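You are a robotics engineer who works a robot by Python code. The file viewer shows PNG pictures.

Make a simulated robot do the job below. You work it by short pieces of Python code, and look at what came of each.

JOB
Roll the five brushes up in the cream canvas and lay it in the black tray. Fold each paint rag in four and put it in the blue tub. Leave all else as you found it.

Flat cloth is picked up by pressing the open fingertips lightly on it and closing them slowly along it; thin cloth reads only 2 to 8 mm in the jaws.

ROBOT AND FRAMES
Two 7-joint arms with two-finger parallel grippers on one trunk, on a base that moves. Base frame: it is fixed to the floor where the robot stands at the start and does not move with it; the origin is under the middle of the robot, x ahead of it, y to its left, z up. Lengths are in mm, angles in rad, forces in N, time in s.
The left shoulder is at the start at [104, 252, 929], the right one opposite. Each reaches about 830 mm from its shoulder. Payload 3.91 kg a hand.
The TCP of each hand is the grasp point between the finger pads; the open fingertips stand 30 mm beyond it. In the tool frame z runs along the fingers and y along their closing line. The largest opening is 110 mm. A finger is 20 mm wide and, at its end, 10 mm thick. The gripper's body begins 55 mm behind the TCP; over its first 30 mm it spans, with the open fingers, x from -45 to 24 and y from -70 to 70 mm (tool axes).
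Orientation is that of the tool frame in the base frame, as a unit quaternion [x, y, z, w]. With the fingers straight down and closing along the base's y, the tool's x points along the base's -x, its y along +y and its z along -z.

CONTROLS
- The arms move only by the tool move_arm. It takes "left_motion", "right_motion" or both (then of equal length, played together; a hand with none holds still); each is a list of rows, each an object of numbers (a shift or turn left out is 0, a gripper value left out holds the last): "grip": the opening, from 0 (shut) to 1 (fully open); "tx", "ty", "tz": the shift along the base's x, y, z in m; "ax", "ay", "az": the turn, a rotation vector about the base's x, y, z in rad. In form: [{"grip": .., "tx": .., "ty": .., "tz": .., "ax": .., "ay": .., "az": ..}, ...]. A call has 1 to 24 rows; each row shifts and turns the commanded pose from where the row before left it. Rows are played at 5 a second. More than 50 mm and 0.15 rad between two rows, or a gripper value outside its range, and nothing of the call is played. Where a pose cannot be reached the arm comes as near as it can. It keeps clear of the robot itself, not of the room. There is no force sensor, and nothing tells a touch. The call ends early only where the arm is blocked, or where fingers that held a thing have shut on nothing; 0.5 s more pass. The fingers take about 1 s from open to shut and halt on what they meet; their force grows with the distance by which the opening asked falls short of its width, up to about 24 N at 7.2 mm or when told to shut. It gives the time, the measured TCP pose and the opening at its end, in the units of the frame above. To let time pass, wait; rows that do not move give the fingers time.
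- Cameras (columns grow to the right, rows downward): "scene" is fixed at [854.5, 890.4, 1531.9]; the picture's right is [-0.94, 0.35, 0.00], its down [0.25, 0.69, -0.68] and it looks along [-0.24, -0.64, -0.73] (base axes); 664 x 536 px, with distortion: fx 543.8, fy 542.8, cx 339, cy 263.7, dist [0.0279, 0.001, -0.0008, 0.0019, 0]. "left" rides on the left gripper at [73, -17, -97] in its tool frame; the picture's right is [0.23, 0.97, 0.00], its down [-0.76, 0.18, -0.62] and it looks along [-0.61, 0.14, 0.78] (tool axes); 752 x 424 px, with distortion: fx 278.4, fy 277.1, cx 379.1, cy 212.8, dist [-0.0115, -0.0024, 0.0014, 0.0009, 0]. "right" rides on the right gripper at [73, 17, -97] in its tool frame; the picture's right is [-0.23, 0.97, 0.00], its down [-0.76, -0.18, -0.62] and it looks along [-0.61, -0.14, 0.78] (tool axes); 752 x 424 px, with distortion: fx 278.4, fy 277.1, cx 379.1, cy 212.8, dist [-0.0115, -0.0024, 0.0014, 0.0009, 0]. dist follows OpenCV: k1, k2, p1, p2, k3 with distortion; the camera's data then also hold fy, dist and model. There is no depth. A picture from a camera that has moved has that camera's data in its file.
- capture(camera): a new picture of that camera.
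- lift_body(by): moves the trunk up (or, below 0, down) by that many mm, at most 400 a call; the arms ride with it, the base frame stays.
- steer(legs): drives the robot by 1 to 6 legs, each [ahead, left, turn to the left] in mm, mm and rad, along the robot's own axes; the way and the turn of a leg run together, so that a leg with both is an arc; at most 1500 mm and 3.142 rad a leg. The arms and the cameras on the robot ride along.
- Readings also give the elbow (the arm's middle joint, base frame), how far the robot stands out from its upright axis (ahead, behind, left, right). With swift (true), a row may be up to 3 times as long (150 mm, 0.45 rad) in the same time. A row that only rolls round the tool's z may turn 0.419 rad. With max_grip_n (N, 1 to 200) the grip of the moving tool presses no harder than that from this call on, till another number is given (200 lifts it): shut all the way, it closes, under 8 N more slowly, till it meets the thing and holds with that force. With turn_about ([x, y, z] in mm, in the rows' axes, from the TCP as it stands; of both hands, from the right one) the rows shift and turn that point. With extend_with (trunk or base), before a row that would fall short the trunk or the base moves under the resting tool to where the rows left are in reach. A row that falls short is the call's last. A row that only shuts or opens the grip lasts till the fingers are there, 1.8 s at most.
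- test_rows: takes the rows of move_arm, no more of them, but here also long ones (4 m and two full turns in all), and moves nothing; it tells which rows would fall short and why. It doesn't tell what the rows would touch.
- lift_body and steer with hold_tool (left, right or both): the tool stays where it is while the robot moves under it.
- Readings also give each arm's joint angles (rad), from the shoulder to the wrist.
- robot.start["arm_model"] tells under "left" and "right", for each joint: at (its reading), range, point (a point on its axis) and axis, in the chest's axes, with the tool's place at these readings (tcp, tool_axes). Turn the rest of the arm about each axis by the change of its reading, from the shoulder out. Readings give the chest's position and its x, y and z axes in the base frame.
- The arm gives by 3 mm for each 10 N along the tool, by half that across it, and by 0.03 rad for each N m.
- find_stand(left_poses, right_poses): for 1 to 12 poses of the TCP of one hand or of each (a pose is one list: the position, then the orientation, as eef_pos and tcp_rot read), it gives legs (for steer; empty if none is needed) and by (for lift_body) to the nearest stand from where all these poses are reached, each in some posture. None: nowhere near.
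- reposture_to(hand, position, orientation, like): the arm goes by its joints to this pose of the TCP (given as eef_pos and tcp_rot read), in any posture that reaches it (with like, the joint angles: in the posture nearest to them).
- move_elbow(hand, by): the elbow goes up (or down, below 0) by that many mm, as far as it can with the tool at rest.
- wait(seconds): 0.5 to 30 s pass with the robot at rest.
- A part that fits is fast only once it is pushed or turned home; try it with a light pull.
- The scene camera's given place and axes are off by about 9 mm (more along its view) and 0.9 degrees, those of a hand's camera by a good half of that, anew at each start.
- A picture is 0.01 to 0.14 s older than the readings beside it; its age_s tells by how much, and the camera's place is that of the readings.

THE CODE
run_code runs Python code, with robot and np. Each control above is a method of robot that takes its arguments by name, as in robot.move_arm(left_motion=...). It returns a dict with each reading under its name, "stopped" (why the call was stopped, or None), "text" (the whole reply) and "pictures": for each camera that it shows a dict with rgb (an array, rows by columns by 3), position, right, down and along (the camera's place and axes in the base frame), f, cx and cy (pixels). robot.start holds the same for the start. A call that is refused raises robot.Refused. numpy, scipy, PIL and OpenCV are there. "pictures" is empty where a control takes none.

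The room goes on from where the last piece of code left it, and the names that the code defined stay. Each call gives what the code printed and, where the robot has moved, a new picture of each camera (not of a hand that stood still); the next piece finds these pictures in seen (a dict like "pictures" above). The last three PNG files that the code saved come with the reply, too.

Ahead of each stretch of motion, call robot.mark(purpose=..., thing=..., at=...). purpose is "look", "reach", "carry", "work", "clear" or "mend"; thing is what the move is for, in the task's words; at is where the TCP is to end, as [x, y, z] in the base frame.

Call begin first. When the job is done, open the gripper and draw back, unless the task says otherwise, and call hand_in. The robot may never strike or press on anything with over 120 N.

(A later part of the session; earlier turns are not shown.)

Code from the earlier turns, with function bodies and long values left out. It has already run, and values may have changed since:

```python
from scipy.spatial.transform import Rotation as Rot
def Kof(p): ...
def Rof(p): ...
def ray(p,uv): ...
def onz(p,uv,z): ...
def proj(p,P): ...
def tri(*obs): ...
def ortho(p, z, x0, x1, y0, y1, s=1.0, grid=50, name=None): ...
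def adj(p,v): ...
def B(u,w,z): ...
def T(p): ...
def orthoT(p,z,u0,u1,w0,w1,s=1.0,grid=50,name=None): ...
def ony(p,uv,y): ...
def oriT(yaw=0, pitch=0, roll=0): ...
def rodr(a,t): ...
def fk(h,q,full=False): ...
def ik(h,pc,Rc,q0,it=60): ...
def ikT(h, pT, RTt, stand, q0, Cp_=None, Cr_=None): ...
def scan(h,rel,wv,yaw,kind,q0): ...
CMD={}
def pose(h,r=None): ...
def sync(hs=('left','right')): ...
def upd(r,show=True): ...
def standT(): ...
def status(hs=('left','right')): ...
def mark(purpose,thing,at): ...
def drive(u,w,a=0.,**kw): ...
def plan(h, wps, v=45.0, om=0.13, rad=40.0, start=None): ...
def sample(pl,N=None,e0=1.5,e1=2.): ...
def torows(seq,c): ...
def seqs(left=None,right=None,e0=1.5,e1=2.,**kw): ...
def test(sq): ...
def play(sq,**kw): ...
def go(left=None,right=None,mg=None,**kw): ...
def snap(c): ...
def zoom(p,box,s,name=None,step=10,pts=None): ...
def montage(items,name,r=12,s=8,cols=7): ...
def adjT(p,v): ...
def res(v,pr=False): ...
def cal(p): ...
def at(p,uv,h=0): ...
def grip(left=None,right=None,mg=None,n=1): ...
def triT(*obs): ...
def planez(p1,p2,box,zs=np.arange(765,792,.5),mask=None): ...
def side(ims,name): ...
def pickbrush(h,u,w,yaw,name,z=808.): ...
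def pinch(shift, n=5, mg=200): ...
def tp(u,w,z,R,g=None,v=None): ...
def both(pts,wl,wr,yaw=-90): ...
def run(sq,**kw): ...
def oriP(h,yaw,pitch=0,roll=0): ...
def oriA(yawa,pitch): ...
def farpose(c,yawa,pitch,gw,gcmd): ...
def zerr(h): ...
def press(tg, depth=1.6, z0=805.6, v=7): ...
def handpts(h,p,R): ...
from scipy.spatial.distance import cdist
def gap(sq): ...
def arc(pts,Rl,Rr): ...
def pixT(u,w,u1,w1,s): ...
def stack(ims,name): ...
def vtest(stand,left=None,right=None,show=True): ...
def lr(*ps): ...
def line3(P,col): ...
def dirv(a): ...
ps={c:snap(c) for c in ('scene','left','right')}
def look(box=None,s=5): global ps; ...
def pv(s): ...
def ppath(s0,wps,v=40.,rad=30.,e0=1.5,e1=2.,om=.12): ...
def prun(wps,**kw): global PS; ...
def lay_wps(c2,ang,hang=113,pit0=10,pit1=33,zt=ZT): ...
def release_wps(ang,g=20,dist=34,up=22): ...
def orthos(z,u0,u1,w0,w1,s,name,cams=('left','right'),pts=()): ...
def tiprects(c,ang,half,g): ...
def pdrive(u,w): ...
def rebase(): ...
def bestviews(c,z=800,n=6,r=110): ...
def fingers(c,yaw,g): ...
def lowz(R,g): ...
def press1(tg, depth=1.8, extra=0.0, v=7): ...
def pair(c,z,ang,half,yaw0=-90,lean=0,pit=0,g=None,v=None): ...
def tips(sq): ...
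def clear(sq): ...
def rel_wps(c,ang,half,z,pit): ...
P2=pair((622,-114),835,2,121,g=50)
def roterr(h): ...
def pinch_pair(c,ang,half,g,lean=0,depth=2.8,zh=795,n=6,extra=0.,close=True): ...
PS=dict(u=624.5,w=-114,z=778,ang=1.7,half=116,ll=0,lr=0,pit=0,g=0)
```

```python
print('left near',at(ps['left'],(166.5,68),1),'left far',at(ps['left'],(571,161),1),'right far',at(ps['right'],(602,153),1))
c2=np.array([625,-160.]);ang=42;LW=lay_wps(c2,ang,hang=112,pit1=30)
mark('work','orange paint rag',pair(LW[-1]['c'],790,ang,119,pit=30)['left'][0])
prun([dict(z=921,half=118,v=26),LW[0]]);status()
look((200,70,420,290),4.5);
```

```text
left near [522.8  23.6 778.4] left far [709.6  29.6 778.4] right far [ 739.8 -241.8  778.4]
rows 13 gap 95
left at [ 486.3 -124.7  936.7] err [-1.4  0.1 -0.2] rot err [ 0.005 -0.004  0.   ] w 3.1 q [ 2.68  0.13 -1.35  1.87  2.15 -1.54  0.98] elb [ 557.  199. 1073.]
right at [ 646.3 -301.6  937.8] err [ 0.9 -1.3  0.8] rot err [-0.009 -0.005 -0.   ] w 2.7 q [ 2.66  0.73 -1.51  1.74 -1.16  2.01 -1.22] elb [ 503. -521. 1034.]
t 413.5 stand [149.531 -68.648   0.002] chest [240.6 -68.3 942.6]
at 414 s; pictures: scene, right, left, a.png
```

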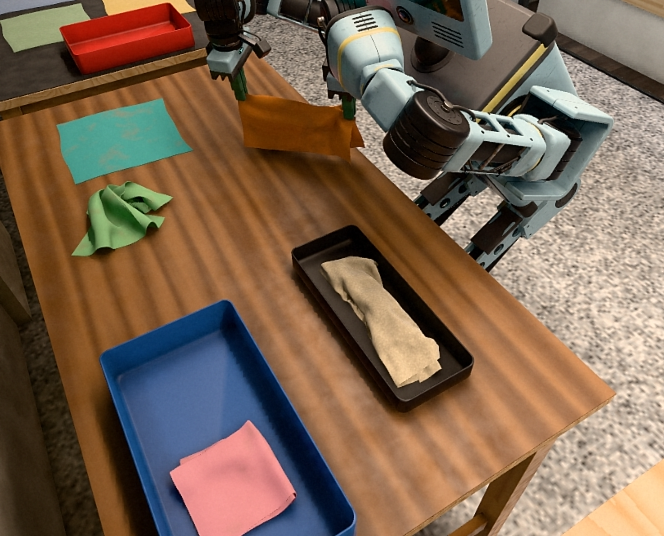

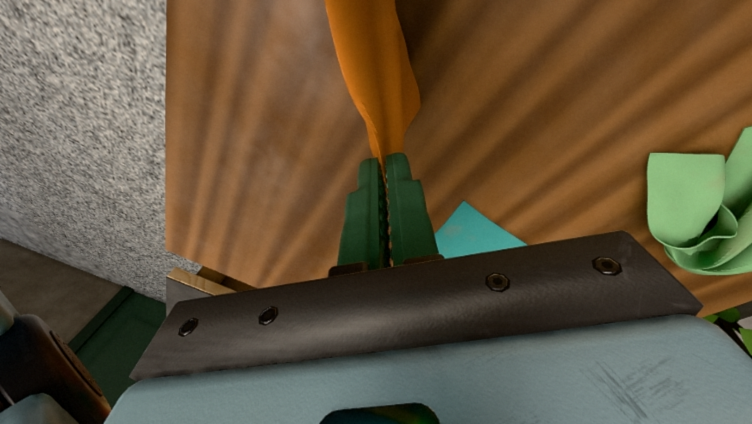

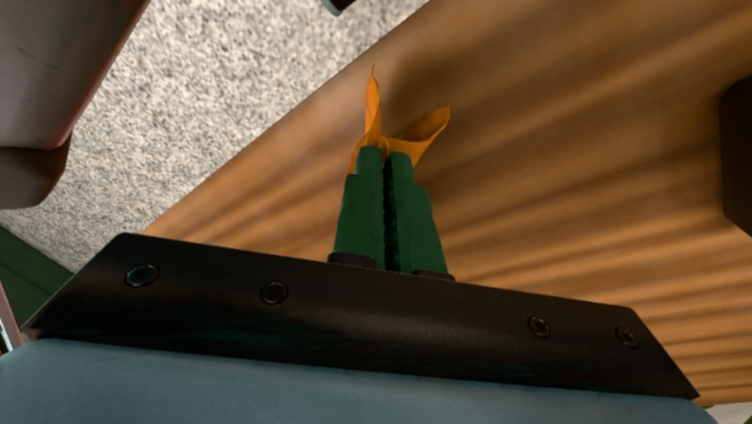

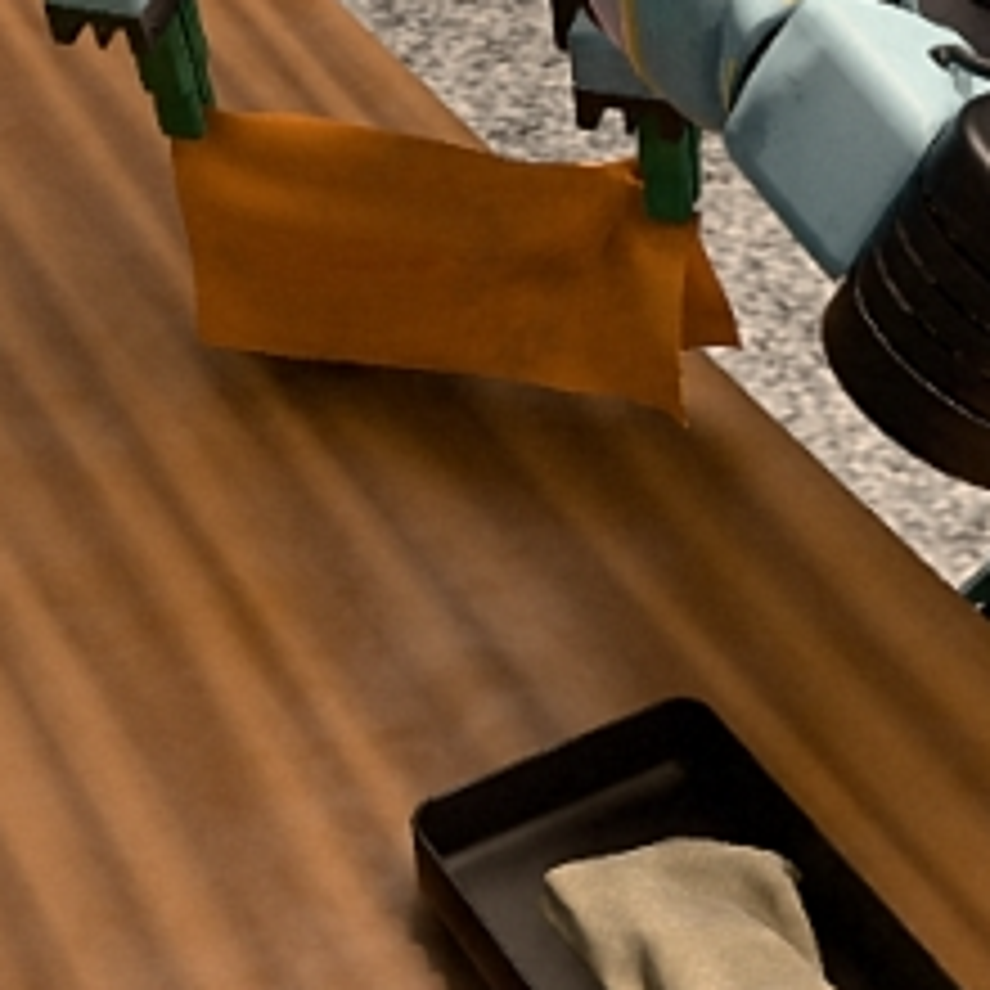

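```python
d=dirv(ang)
LW2=[dict(c=c2-68*d,z=884,pit=14,v=16),dict(c=c2-15*d,z=870,pit=22,v=20),dict(c=c2+30*d,z=830,pit=27,v=20),dict(c=c2+62*d,z=791,pit=30,v=15)]
sq,cur=ppath(PS,LW2+rel_wps(LW2[-1]['c'],ang,118,791,30),rad=18);print(clear(sq),test(sq))
prun(LW2,rad=18);status()
look((200,90,400,270),5);
```

```text
{'table': 52, 'tray': 20, 'tub': 195} every row is in reach
rows 14 gap 98
left at [602.9 -19.7 816.7] err [-0.6  0.9 -0.1] rot err [ 0.003 -0.006  0.003] w 3.1 q [ 2.25  0.53 -1.4   1.81  2.07 -1.49  0.47] elb [558. 327. 931.]
right at [ 762.  -196.5  818. ] err [ 0.8 -0.3  1. ] rot err [-0.009 -0.     0.007] w 2.5 q [ 2.53  0.05 -2.02  0.84 -1.1   1.98 -1.61] elb [ 581. -308. 1006.]
t 418.1 stand [149.531 -68.648   0.002] chest [240.7 -68.2 941.4]
at 418 s; pictures: scene, right, left, a.png
```

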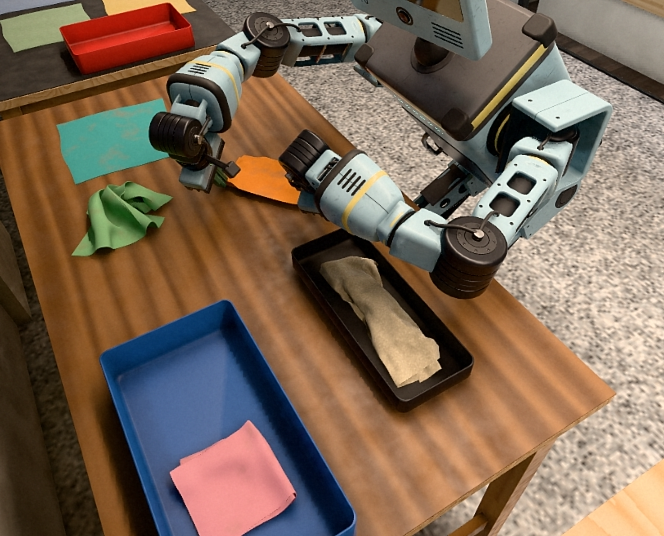

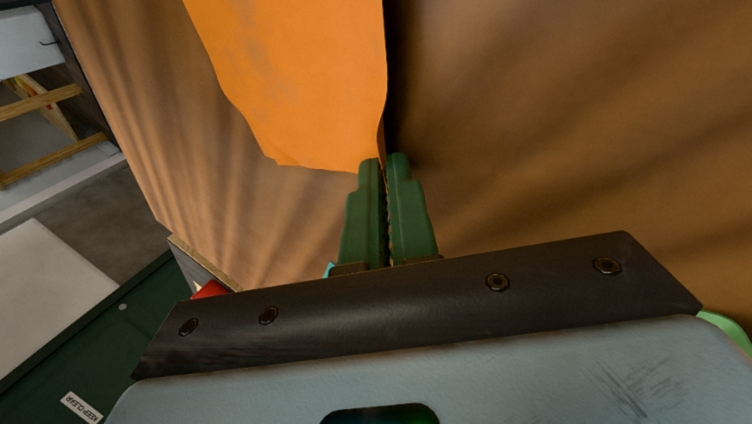

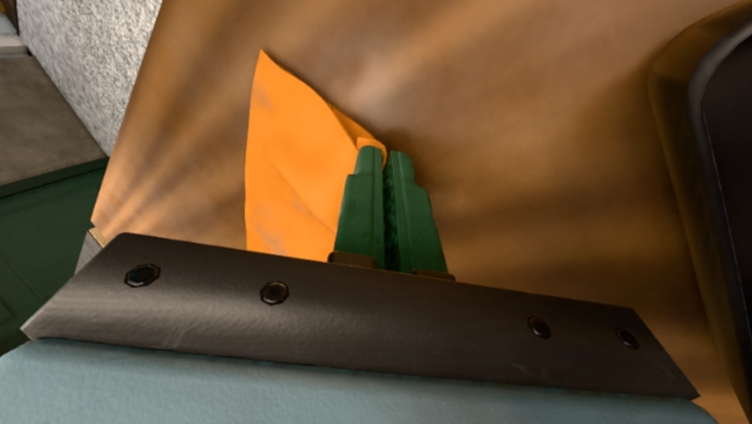

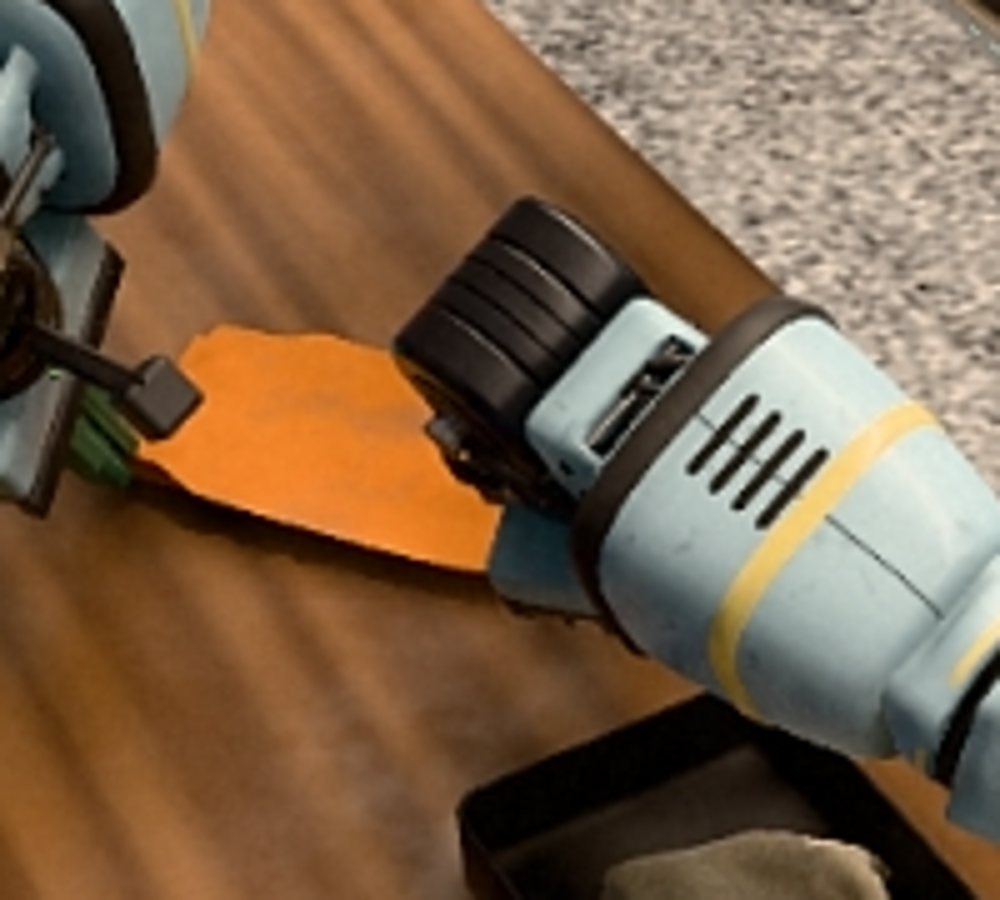

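```python
PS['g']=3
mark('clear','orange paint rag',pair(c2,860,10,100,lean=(4,8))['left'][0])
rw=rel_wps(LW2[-1]['c'],ang,118,791,30)
prun(rw,rad=6,e0=1,e1=1.5);p1=look()
prun([dict(c=c2+12*d,ang=0,half=95,z=862,ll=6,lr=11,pit=2,g=50,v=35)]);status()
look((200,90,400,270),5)
ims=[orthoT(cal(p),781,460,820,-340,20,1.9,20) for p in (p1['left'],p1['right'])];side(ims,'b.png')
orthos(781,460,820,-340,20,1.45,'c.png',cams=('scene','left','right'))
```

```text
rows 9 gap 98
rows 9 gap 96
left at [633.5 -53.4 891.5] err [-1.7  0.4 -0.3] rot err [-0.002 -0.003  0.002] w 50.1 q [ 2.46  0.31 -1.36  1.7   1.86 -1.71 -0.12] elb [ 574.  258. 1000.]
right at [ 636.  -253.5  892.8] err [ 1.  -0.8  1.4] rot err [-0.013  0.008 -0.003] w 48.9 q [ 2.66  0.83 -1.6   1.92 -1.11  1.58 -0.44] elb [ 485. -546. 1023.]
t 427.6 stand [149.531 -68.648   0.002] chest [240.8 -68.3 941.3]
at 428 s; pictures: scene, right, left, a.png, b.png, c.png
```

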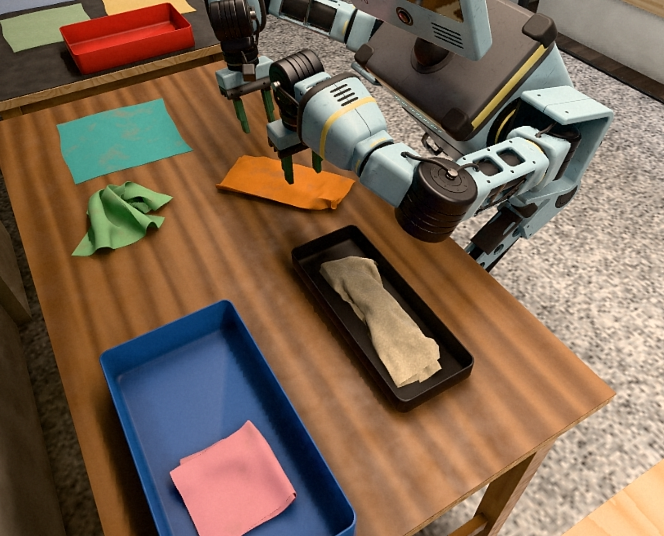

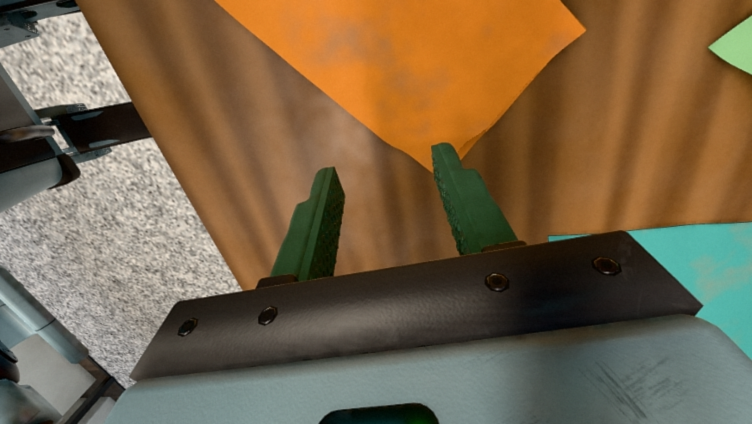

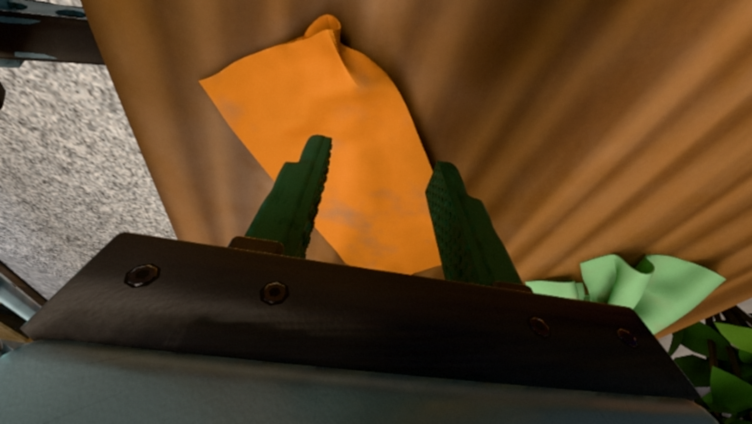

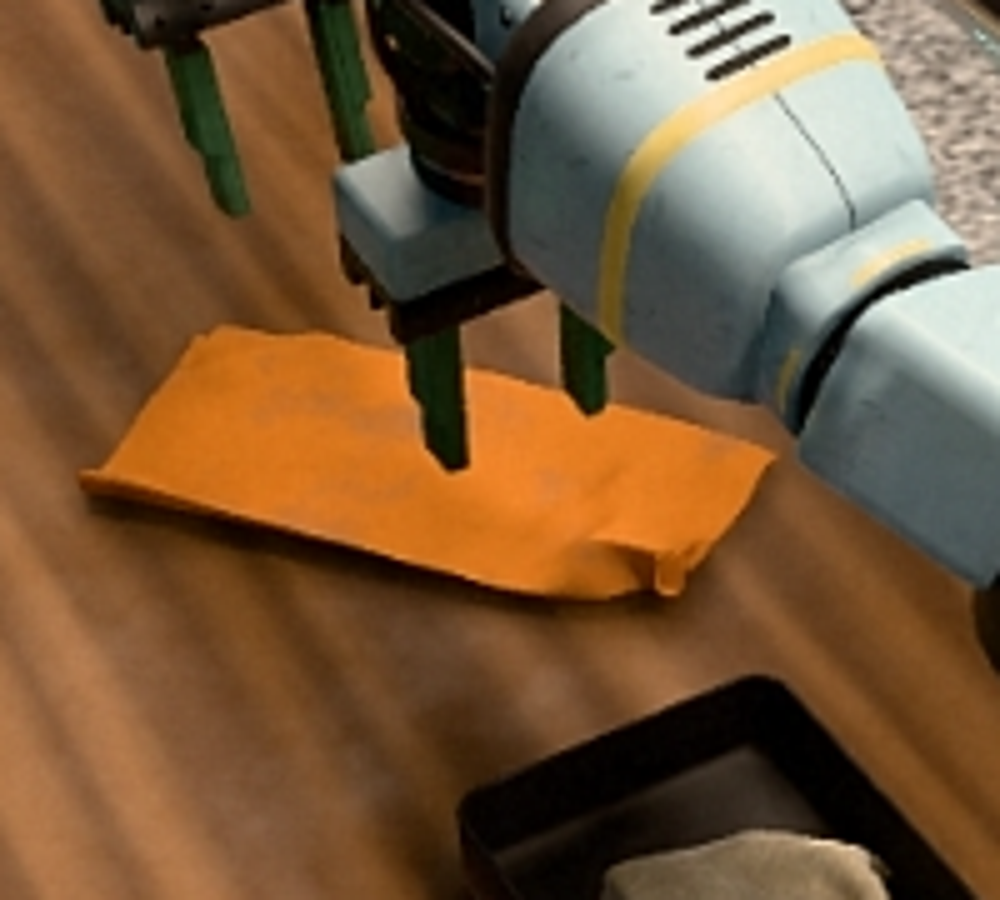

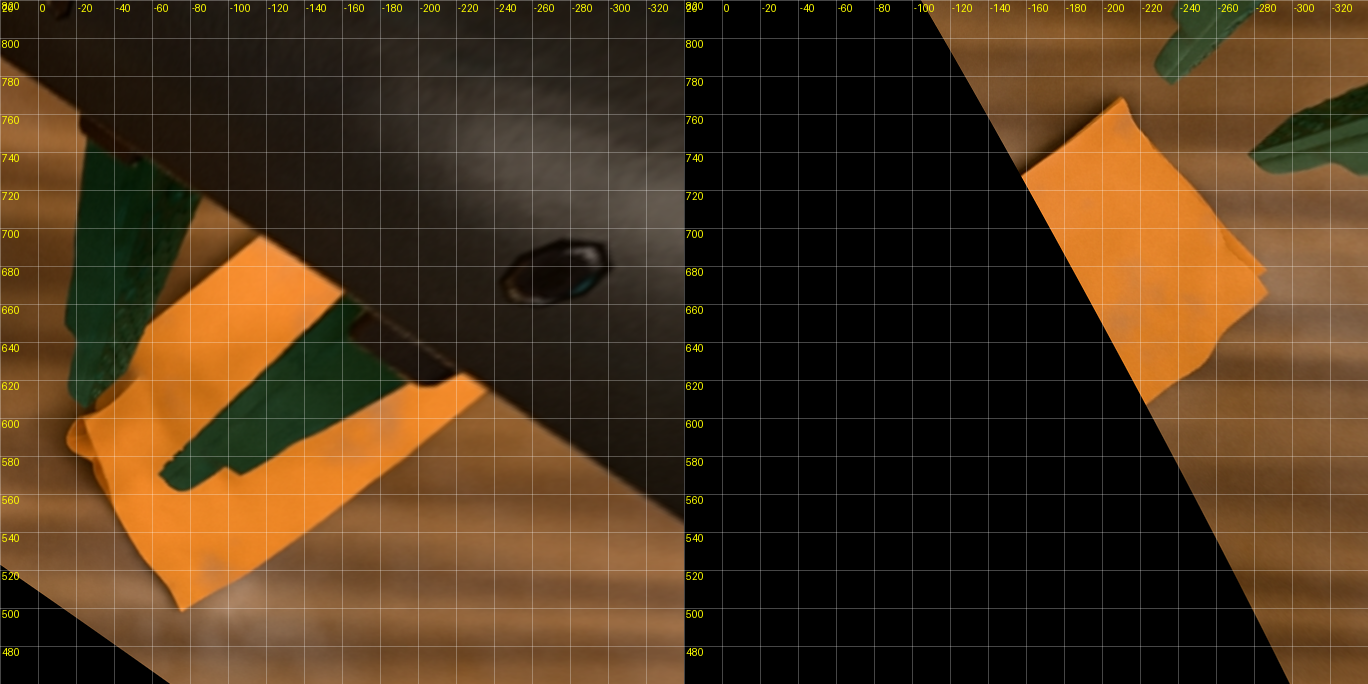

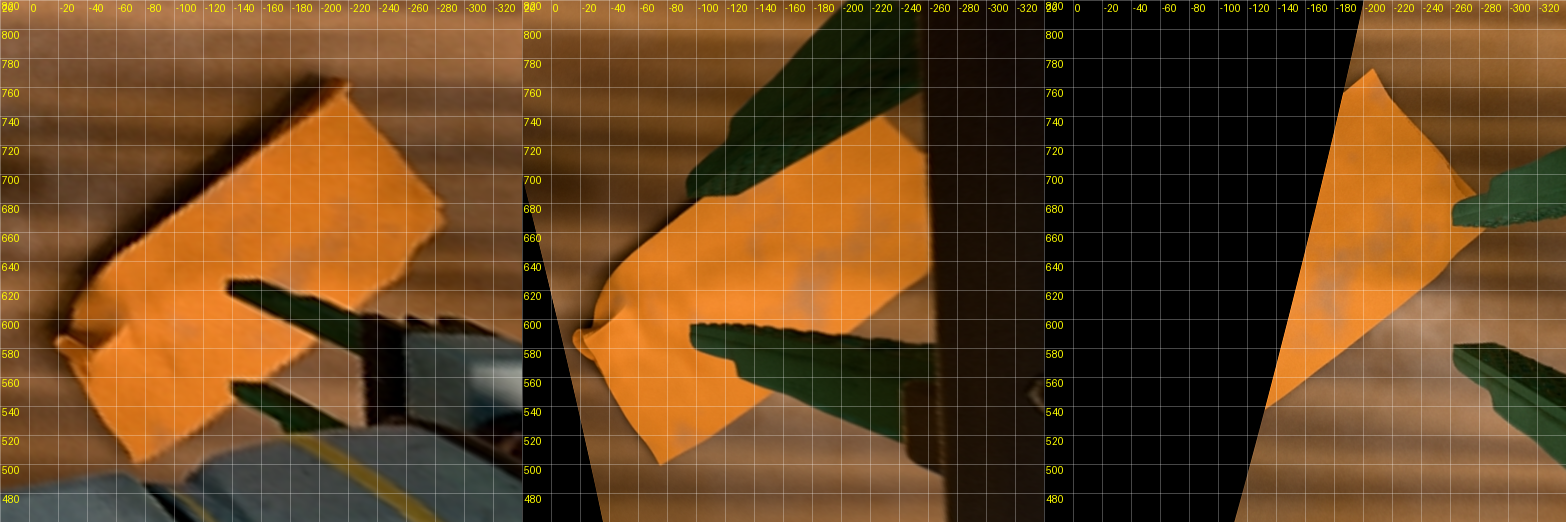

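```python
cF=np.array([640.3,-138.4]);aF=-51.9
wps=[dict(c=cF,ang=aF,half=48,z=815,ll=10,lr=21,pit=0,g=64,v=28)]
sq,cur=ppath(PS,wps+[dict(z=780),dict(z=915),dict(c=(720,-70),ang=0,z=972,pit=-12)]);print(gap(sq),test(sq))
mark('reach','orange paint rag',pair(cF,779,aF,48,lean=(10,21))['left'][0])
prun(wps);status()
look((200,90,400,270),5)
orthos(781,480,800,-310,10,2.2,'b.png',pts=tiprects(cF,aF,48,64))
```

```text
38 every row is in reach
rows 10 gap 38
left at [ 681.4 -104.7  844.8] err [-0.9  1.1  0.3] rot err [-0.007  0.004  0.006] w 61.7 q [ 2.34  0.11 -1.36  1.36  1.77 -1.74 -1.18] elb [589. 191. 960.]
right at [ 594.9 -176.   844.4] err [ 0.8 -1.3  1.4] rot err [ 0.001  0.012 -0.003] w 63.6 q [ 2.64  0.75 -1.64  2.29 -1.51  1.3   0.91] elb [ 503. -524. 1025.]
t 430.0 stand [149.531 -68.648   0.002] chest [240.5 -68.3 942.1]
at 430 s; pictures: scene, right, left, a.png, b.png
```

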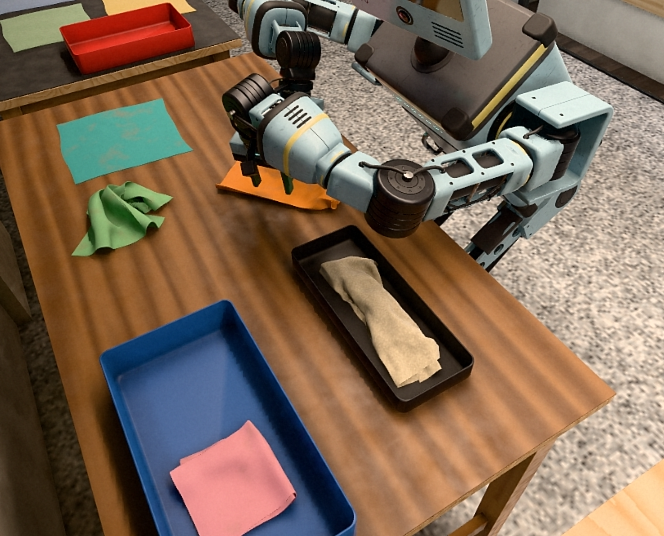

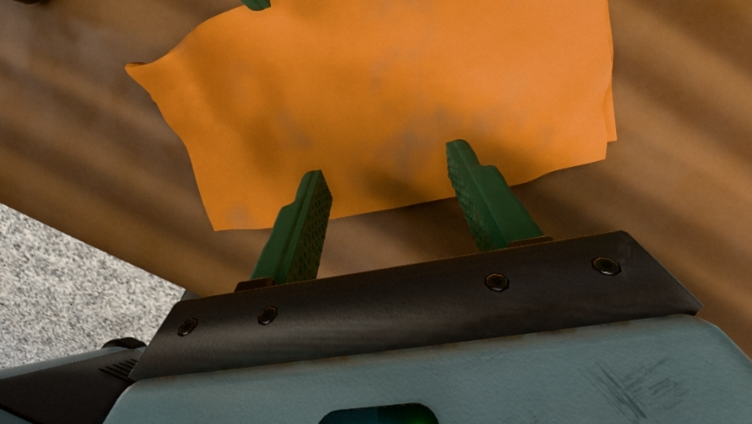

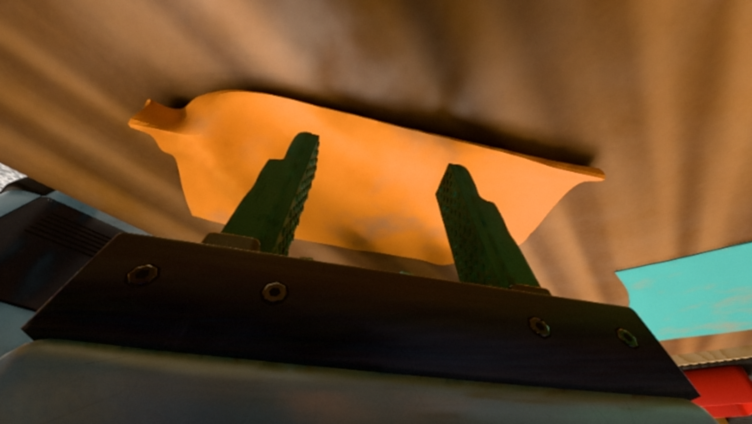

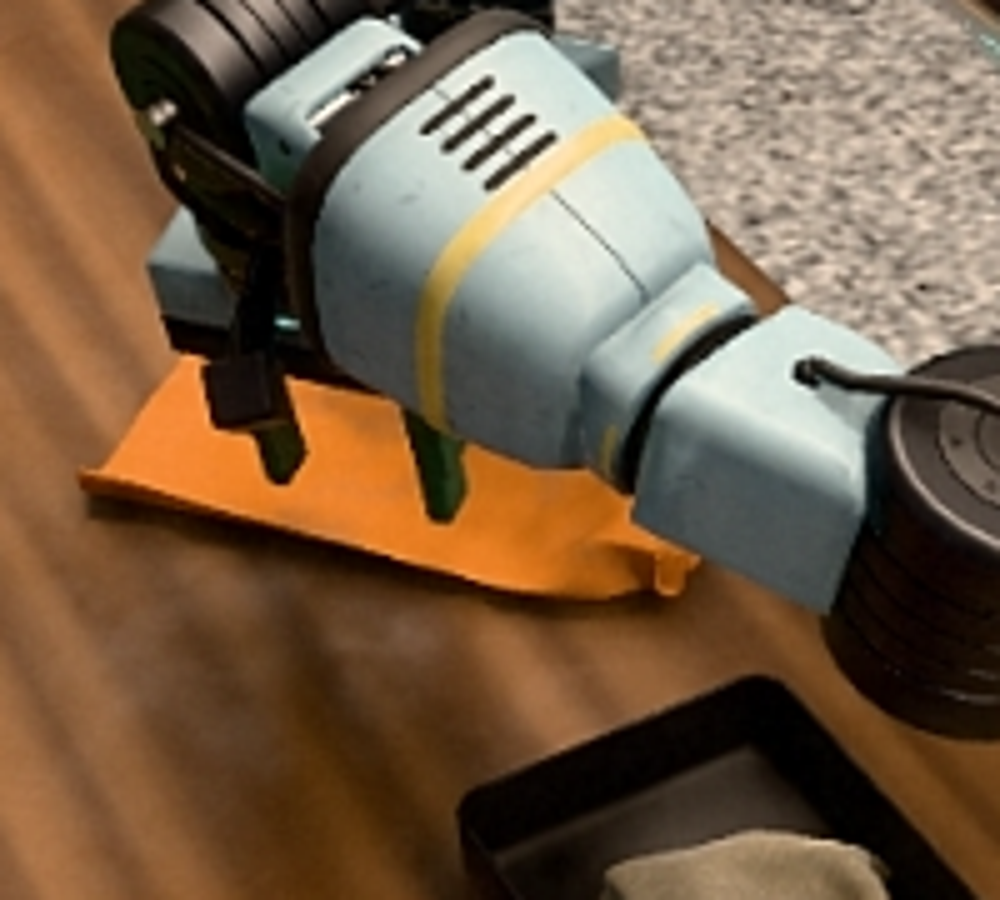

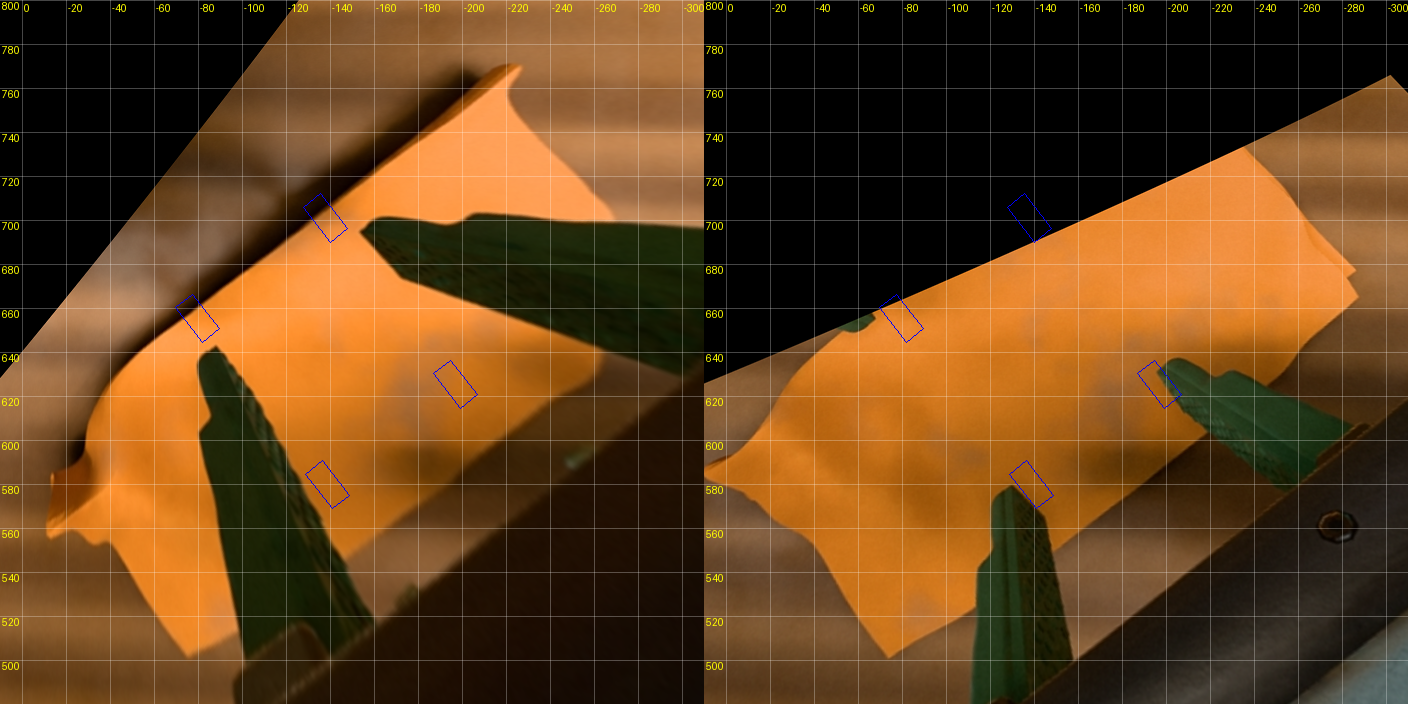

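```python
CMD['right'][1]=CMD['right'][1]@Rot.from_rotvec([.006,-.008,0]).as_matrix();CMD['right'][0]=CMD['right'][0]+[.8,-1,1.2]
CMD['left'][1]=CMD['left'][1]@Rot.from_rotvec([-.002,-.002,0]).as_matrix();CMD['left'][0]=CMD['left'][0]+[-1.2,.8,0]
cF=cF-3.5*np.array([.787,.617])
pinch_pair(cF,aF,47,64,lean=(10,21),depth=2.8,zh=802,n=8,extra=1.)
PS.update(u=cF[0],w=cF[1],z=780,ang=aF,half=47,ll=10,lr=21,pit=0,g=0)
look((200,90,400,270),5);
```

```text
give {'left': 2.6, 'right': 4.9} z {'left': 809.2, 'right': 810.5} tilt {'left': -0.0101, 'right': -0.0029}
left at [ 678.5 -109.1  809.2] err [-0.3 -0.5  2.8] rot err [-0.002 -0.003  0.002] w 4.5 q [ 2.28  0.11 -1.4   1.39  1.73 -1.69 -1.18] elb [589. 191. 943.]
right at [ 591.7 -175.3  810.5] err [-0.4  1.   4.5] rot err [ 0.007 -0.005 -0.   ] w 13.2 q [ 2.59  0.75 -1.71  2.34 -1.64  1.24  0.97] elb [ 507. -525. 1011.]
t 436.4 stand [149.531 -68.648   0.002] chest [239.7 -68.2 943.2]
at 436 s; pictures: scene, right, left, a.png
```

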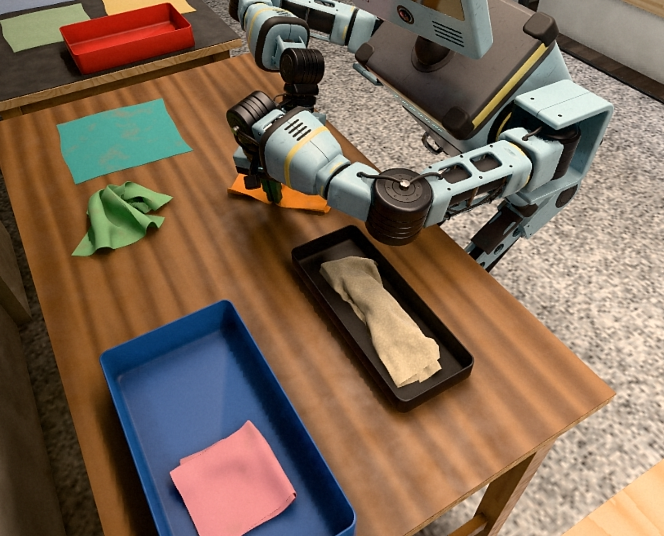

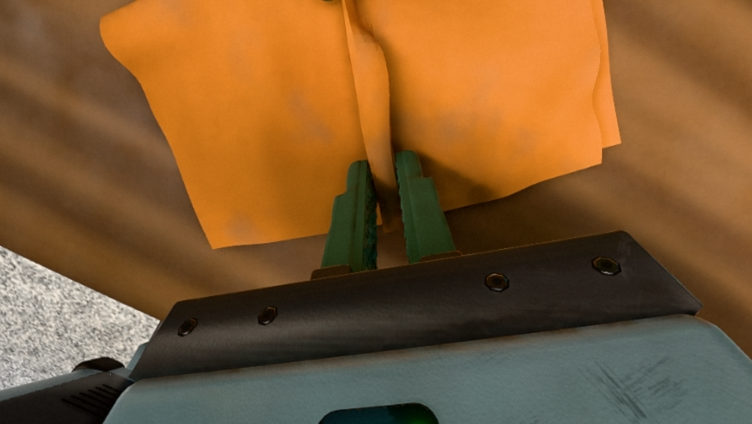

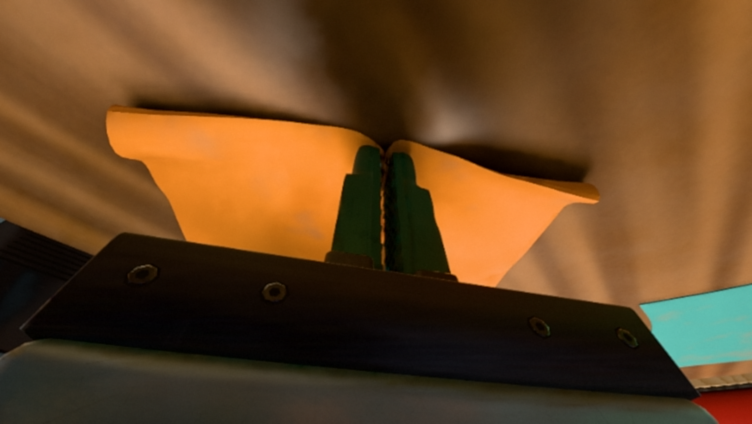

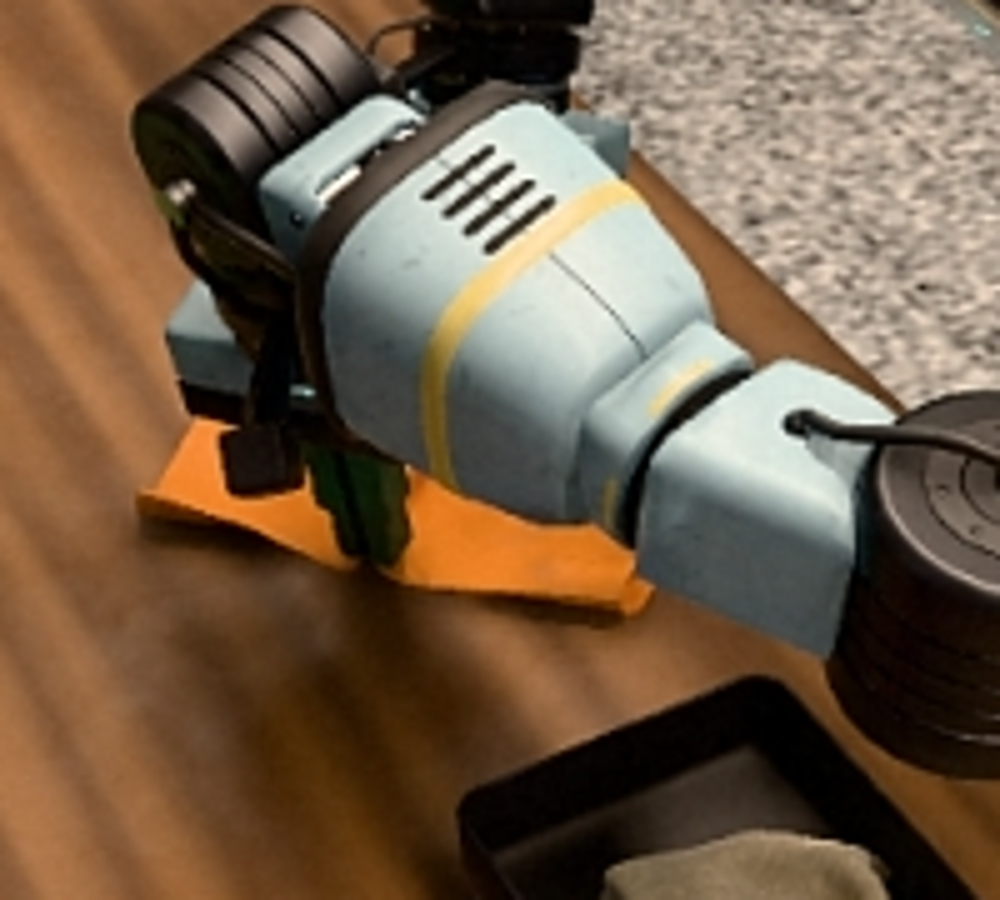

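```python
wps=[dict(z=905,v=24),dict(c=(740,-70),z=962,ang=0,pit=-25,v=30)]
mark('work','orange paint rag',pair((740,-70),962,0,47,lean=(10,21),pit=-25)['left'][0])
prun(wps);status()
look((150,90,330,270),5);
```

```text
rows 15 gap 36
left at [727.9 -18.4 989.3] err [ 0.1 -0.6  0.4] rot err [-0.001  0.004  0.003] w 4.3 q [ 2.63  0.39 -1.35  1.61  1.59 -1.61 -0.36] elb [ 551.  284. 1050.]
right at [ 728.3 -127.1  987.4] err [ 0.1  0.7 -0. ] rot err [ 0.006  0.005 -0.003] w 12.6 q [ 2.56  0.51 -1.29  1.69 -1.52  1.46 -0.41] elb [ 545. -458. 1026.]
t 439.9 stand [149.531 -68.648   0.002] chest [240.3 -68.3 942.3]
at 440 s; pictures: scene, right, left, a.png
```

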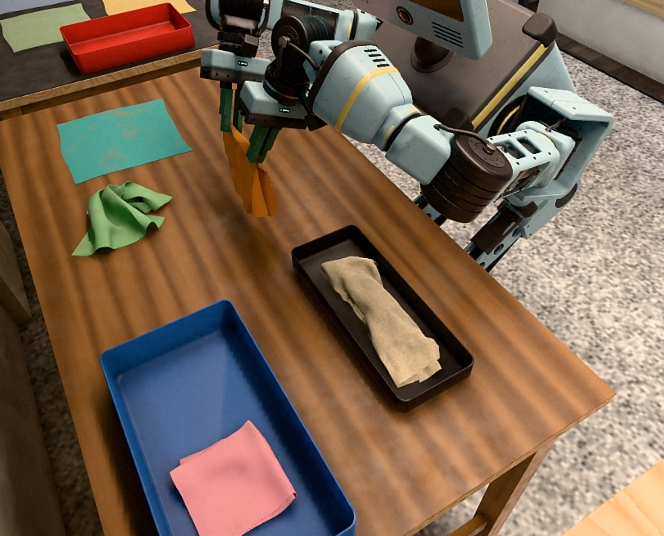

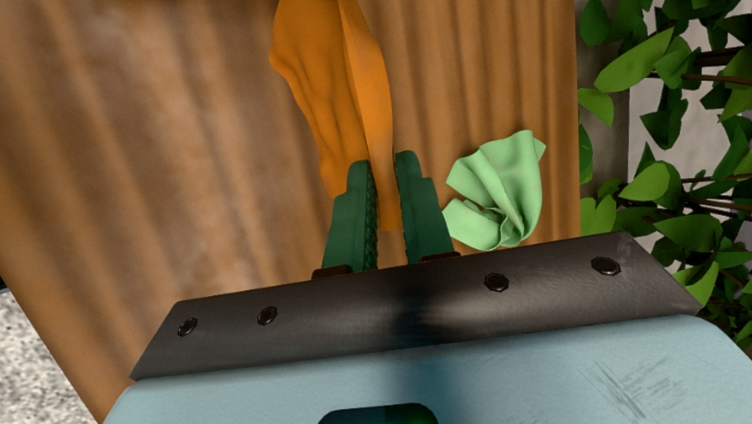

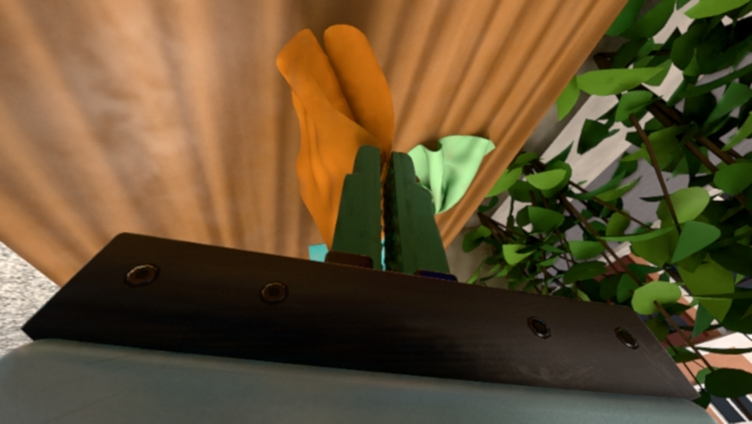

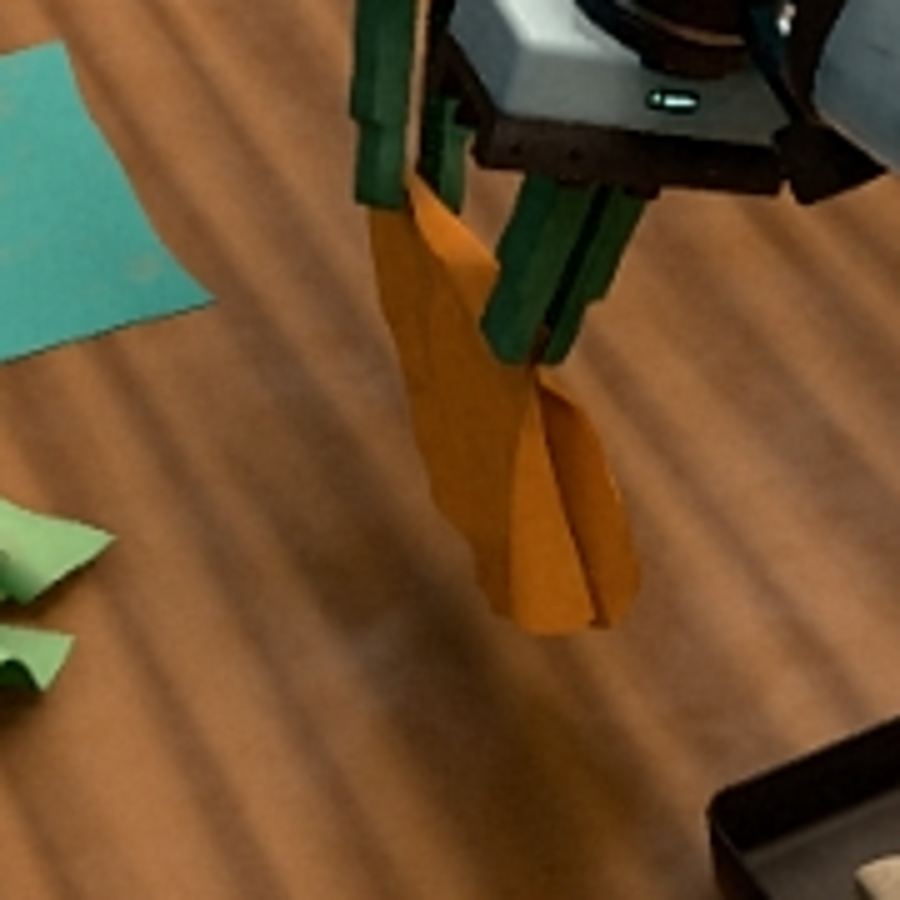

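```python
mark('carry','orange paint rag',(935,290,830))
pdrive(246,225);rebase();status()
def tub_wps(w,zf=781,hang=100,uend=946):
    return [dict(c=(1025,w),z=max(zf+hang+60,840+hang+15),pit=-38,ang=0,v=32),dict(c=(1052,w),z=zf+hang+18,pit=-41,v=18),dict(c=(1026,w),z=zf+hang-3,pit=-39,v=14),dict(c=(988,w),z=zf+66,pit=-30,v=16),dict(c=(uend,w),z=zf+20,pit=-16,v=14)]
TW=tub_wps(243)
sq,cur=ppath(PS,TW,rad=15);print(test(sq))
def clear2(sq):
    # least distance of the hands' bodies and fingers to the tub's rim
    rim=[(u,w,840) for u in np.arange(877,1086,5) for w in (138,534)]+[(u,w,840) for u in (877,1084) for w in np.arange(138,536,5)]
    loc=np.array([(x,y,z) for x in (-45,-30,-15,0,12,24) for y in np.linspace(-70,70,15) for z in (-55,-70)]+[(x,y,z) for x in (-10,10) for y in (-28,28) for z in range(-55,31,10)])
    return {h:round(float(min(cdist(p+loc@R.T,rim).min() for p,R,g in s))) for h,s in sq.items()}
print(clear2(sq))
```

```text
None [100.693 293.889]
left at [828.2 272.9 988.7] err [-0.2 -0.6 -0.2] rot err [-0.005 -0.003  0.002] w 4.3 q [ 2.63  0.4  -1.35  1.61  1.58 -1.6  -0.36] elb [ 653.  577. 1049.]
right at [828.1 163.9 987. ] err [ 0.3  0.4 -0.4] rot err [ 0.006  0.005 -0.002] w 12.6 q [ 2.56  0.51 -1.29  1.68 -1.52  1.46 -0.41] elb [ 642. -165. 1026.]
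t 443.5 stand [250.224 225.241  -0.011] chest [340.5 226.8 942.4]
every row is in reach
{'left': 24, 'right': 13}
at 444 s; pictures: scene, right, left
```

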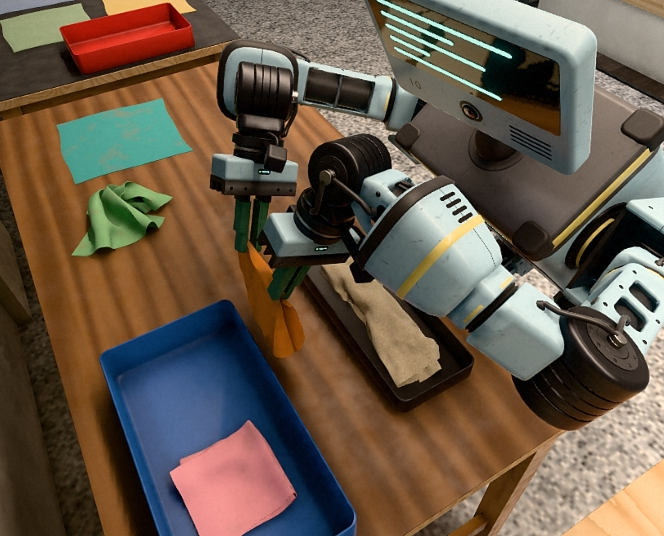

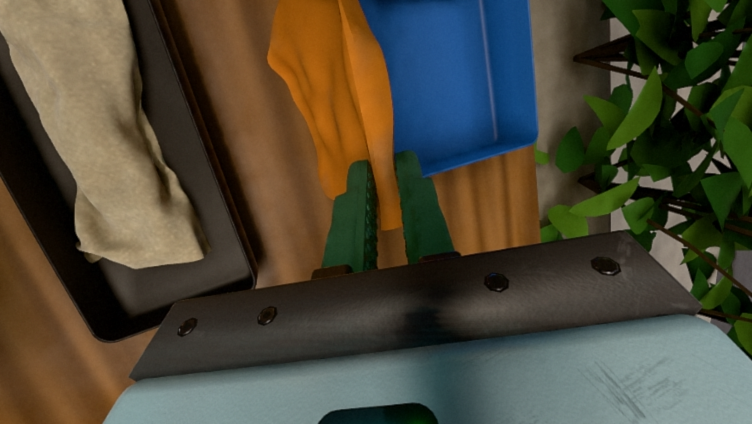

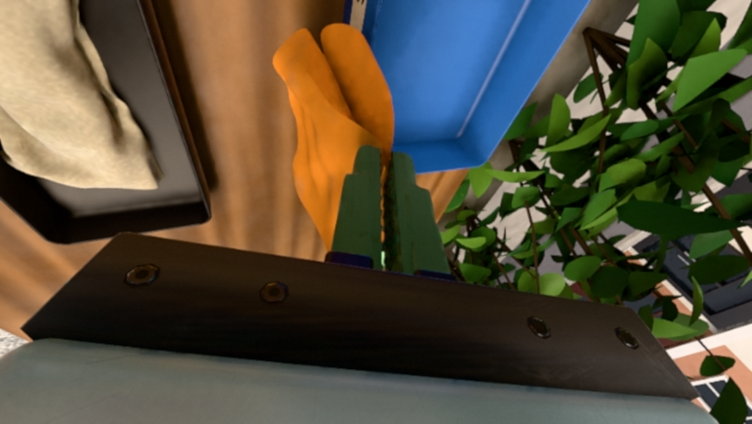

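```python
prun(TW,rad=15);status()
look((90,270,350,520),3.6);
```

```text
rows 20 gap 36
left at [937.2 293.6 828.8] err [-1.  -1.6 -0.7] rot err [-0.005 -0.001  0.002] w 4.3 q [ 2.35  0.32 -1.46  1.24  1.5  -1.42 -0.66] elb [681. 553. 961.]
right at [937.8 185.6 827.3] err [-0.6  0.4 -0.6] rot err [ 0.007  0.001 -0.003] w 12.5 q [ 2.28  0.31 -1.38  1.22 -1.6   1.3  -0.72] elb [ 678. -102.  941.]
t 449.3 stand [250.052 224.866  -0.011] chest [339.4 225.7 943. ]
at 449 s; pictures: scene, right, left, a.png
```

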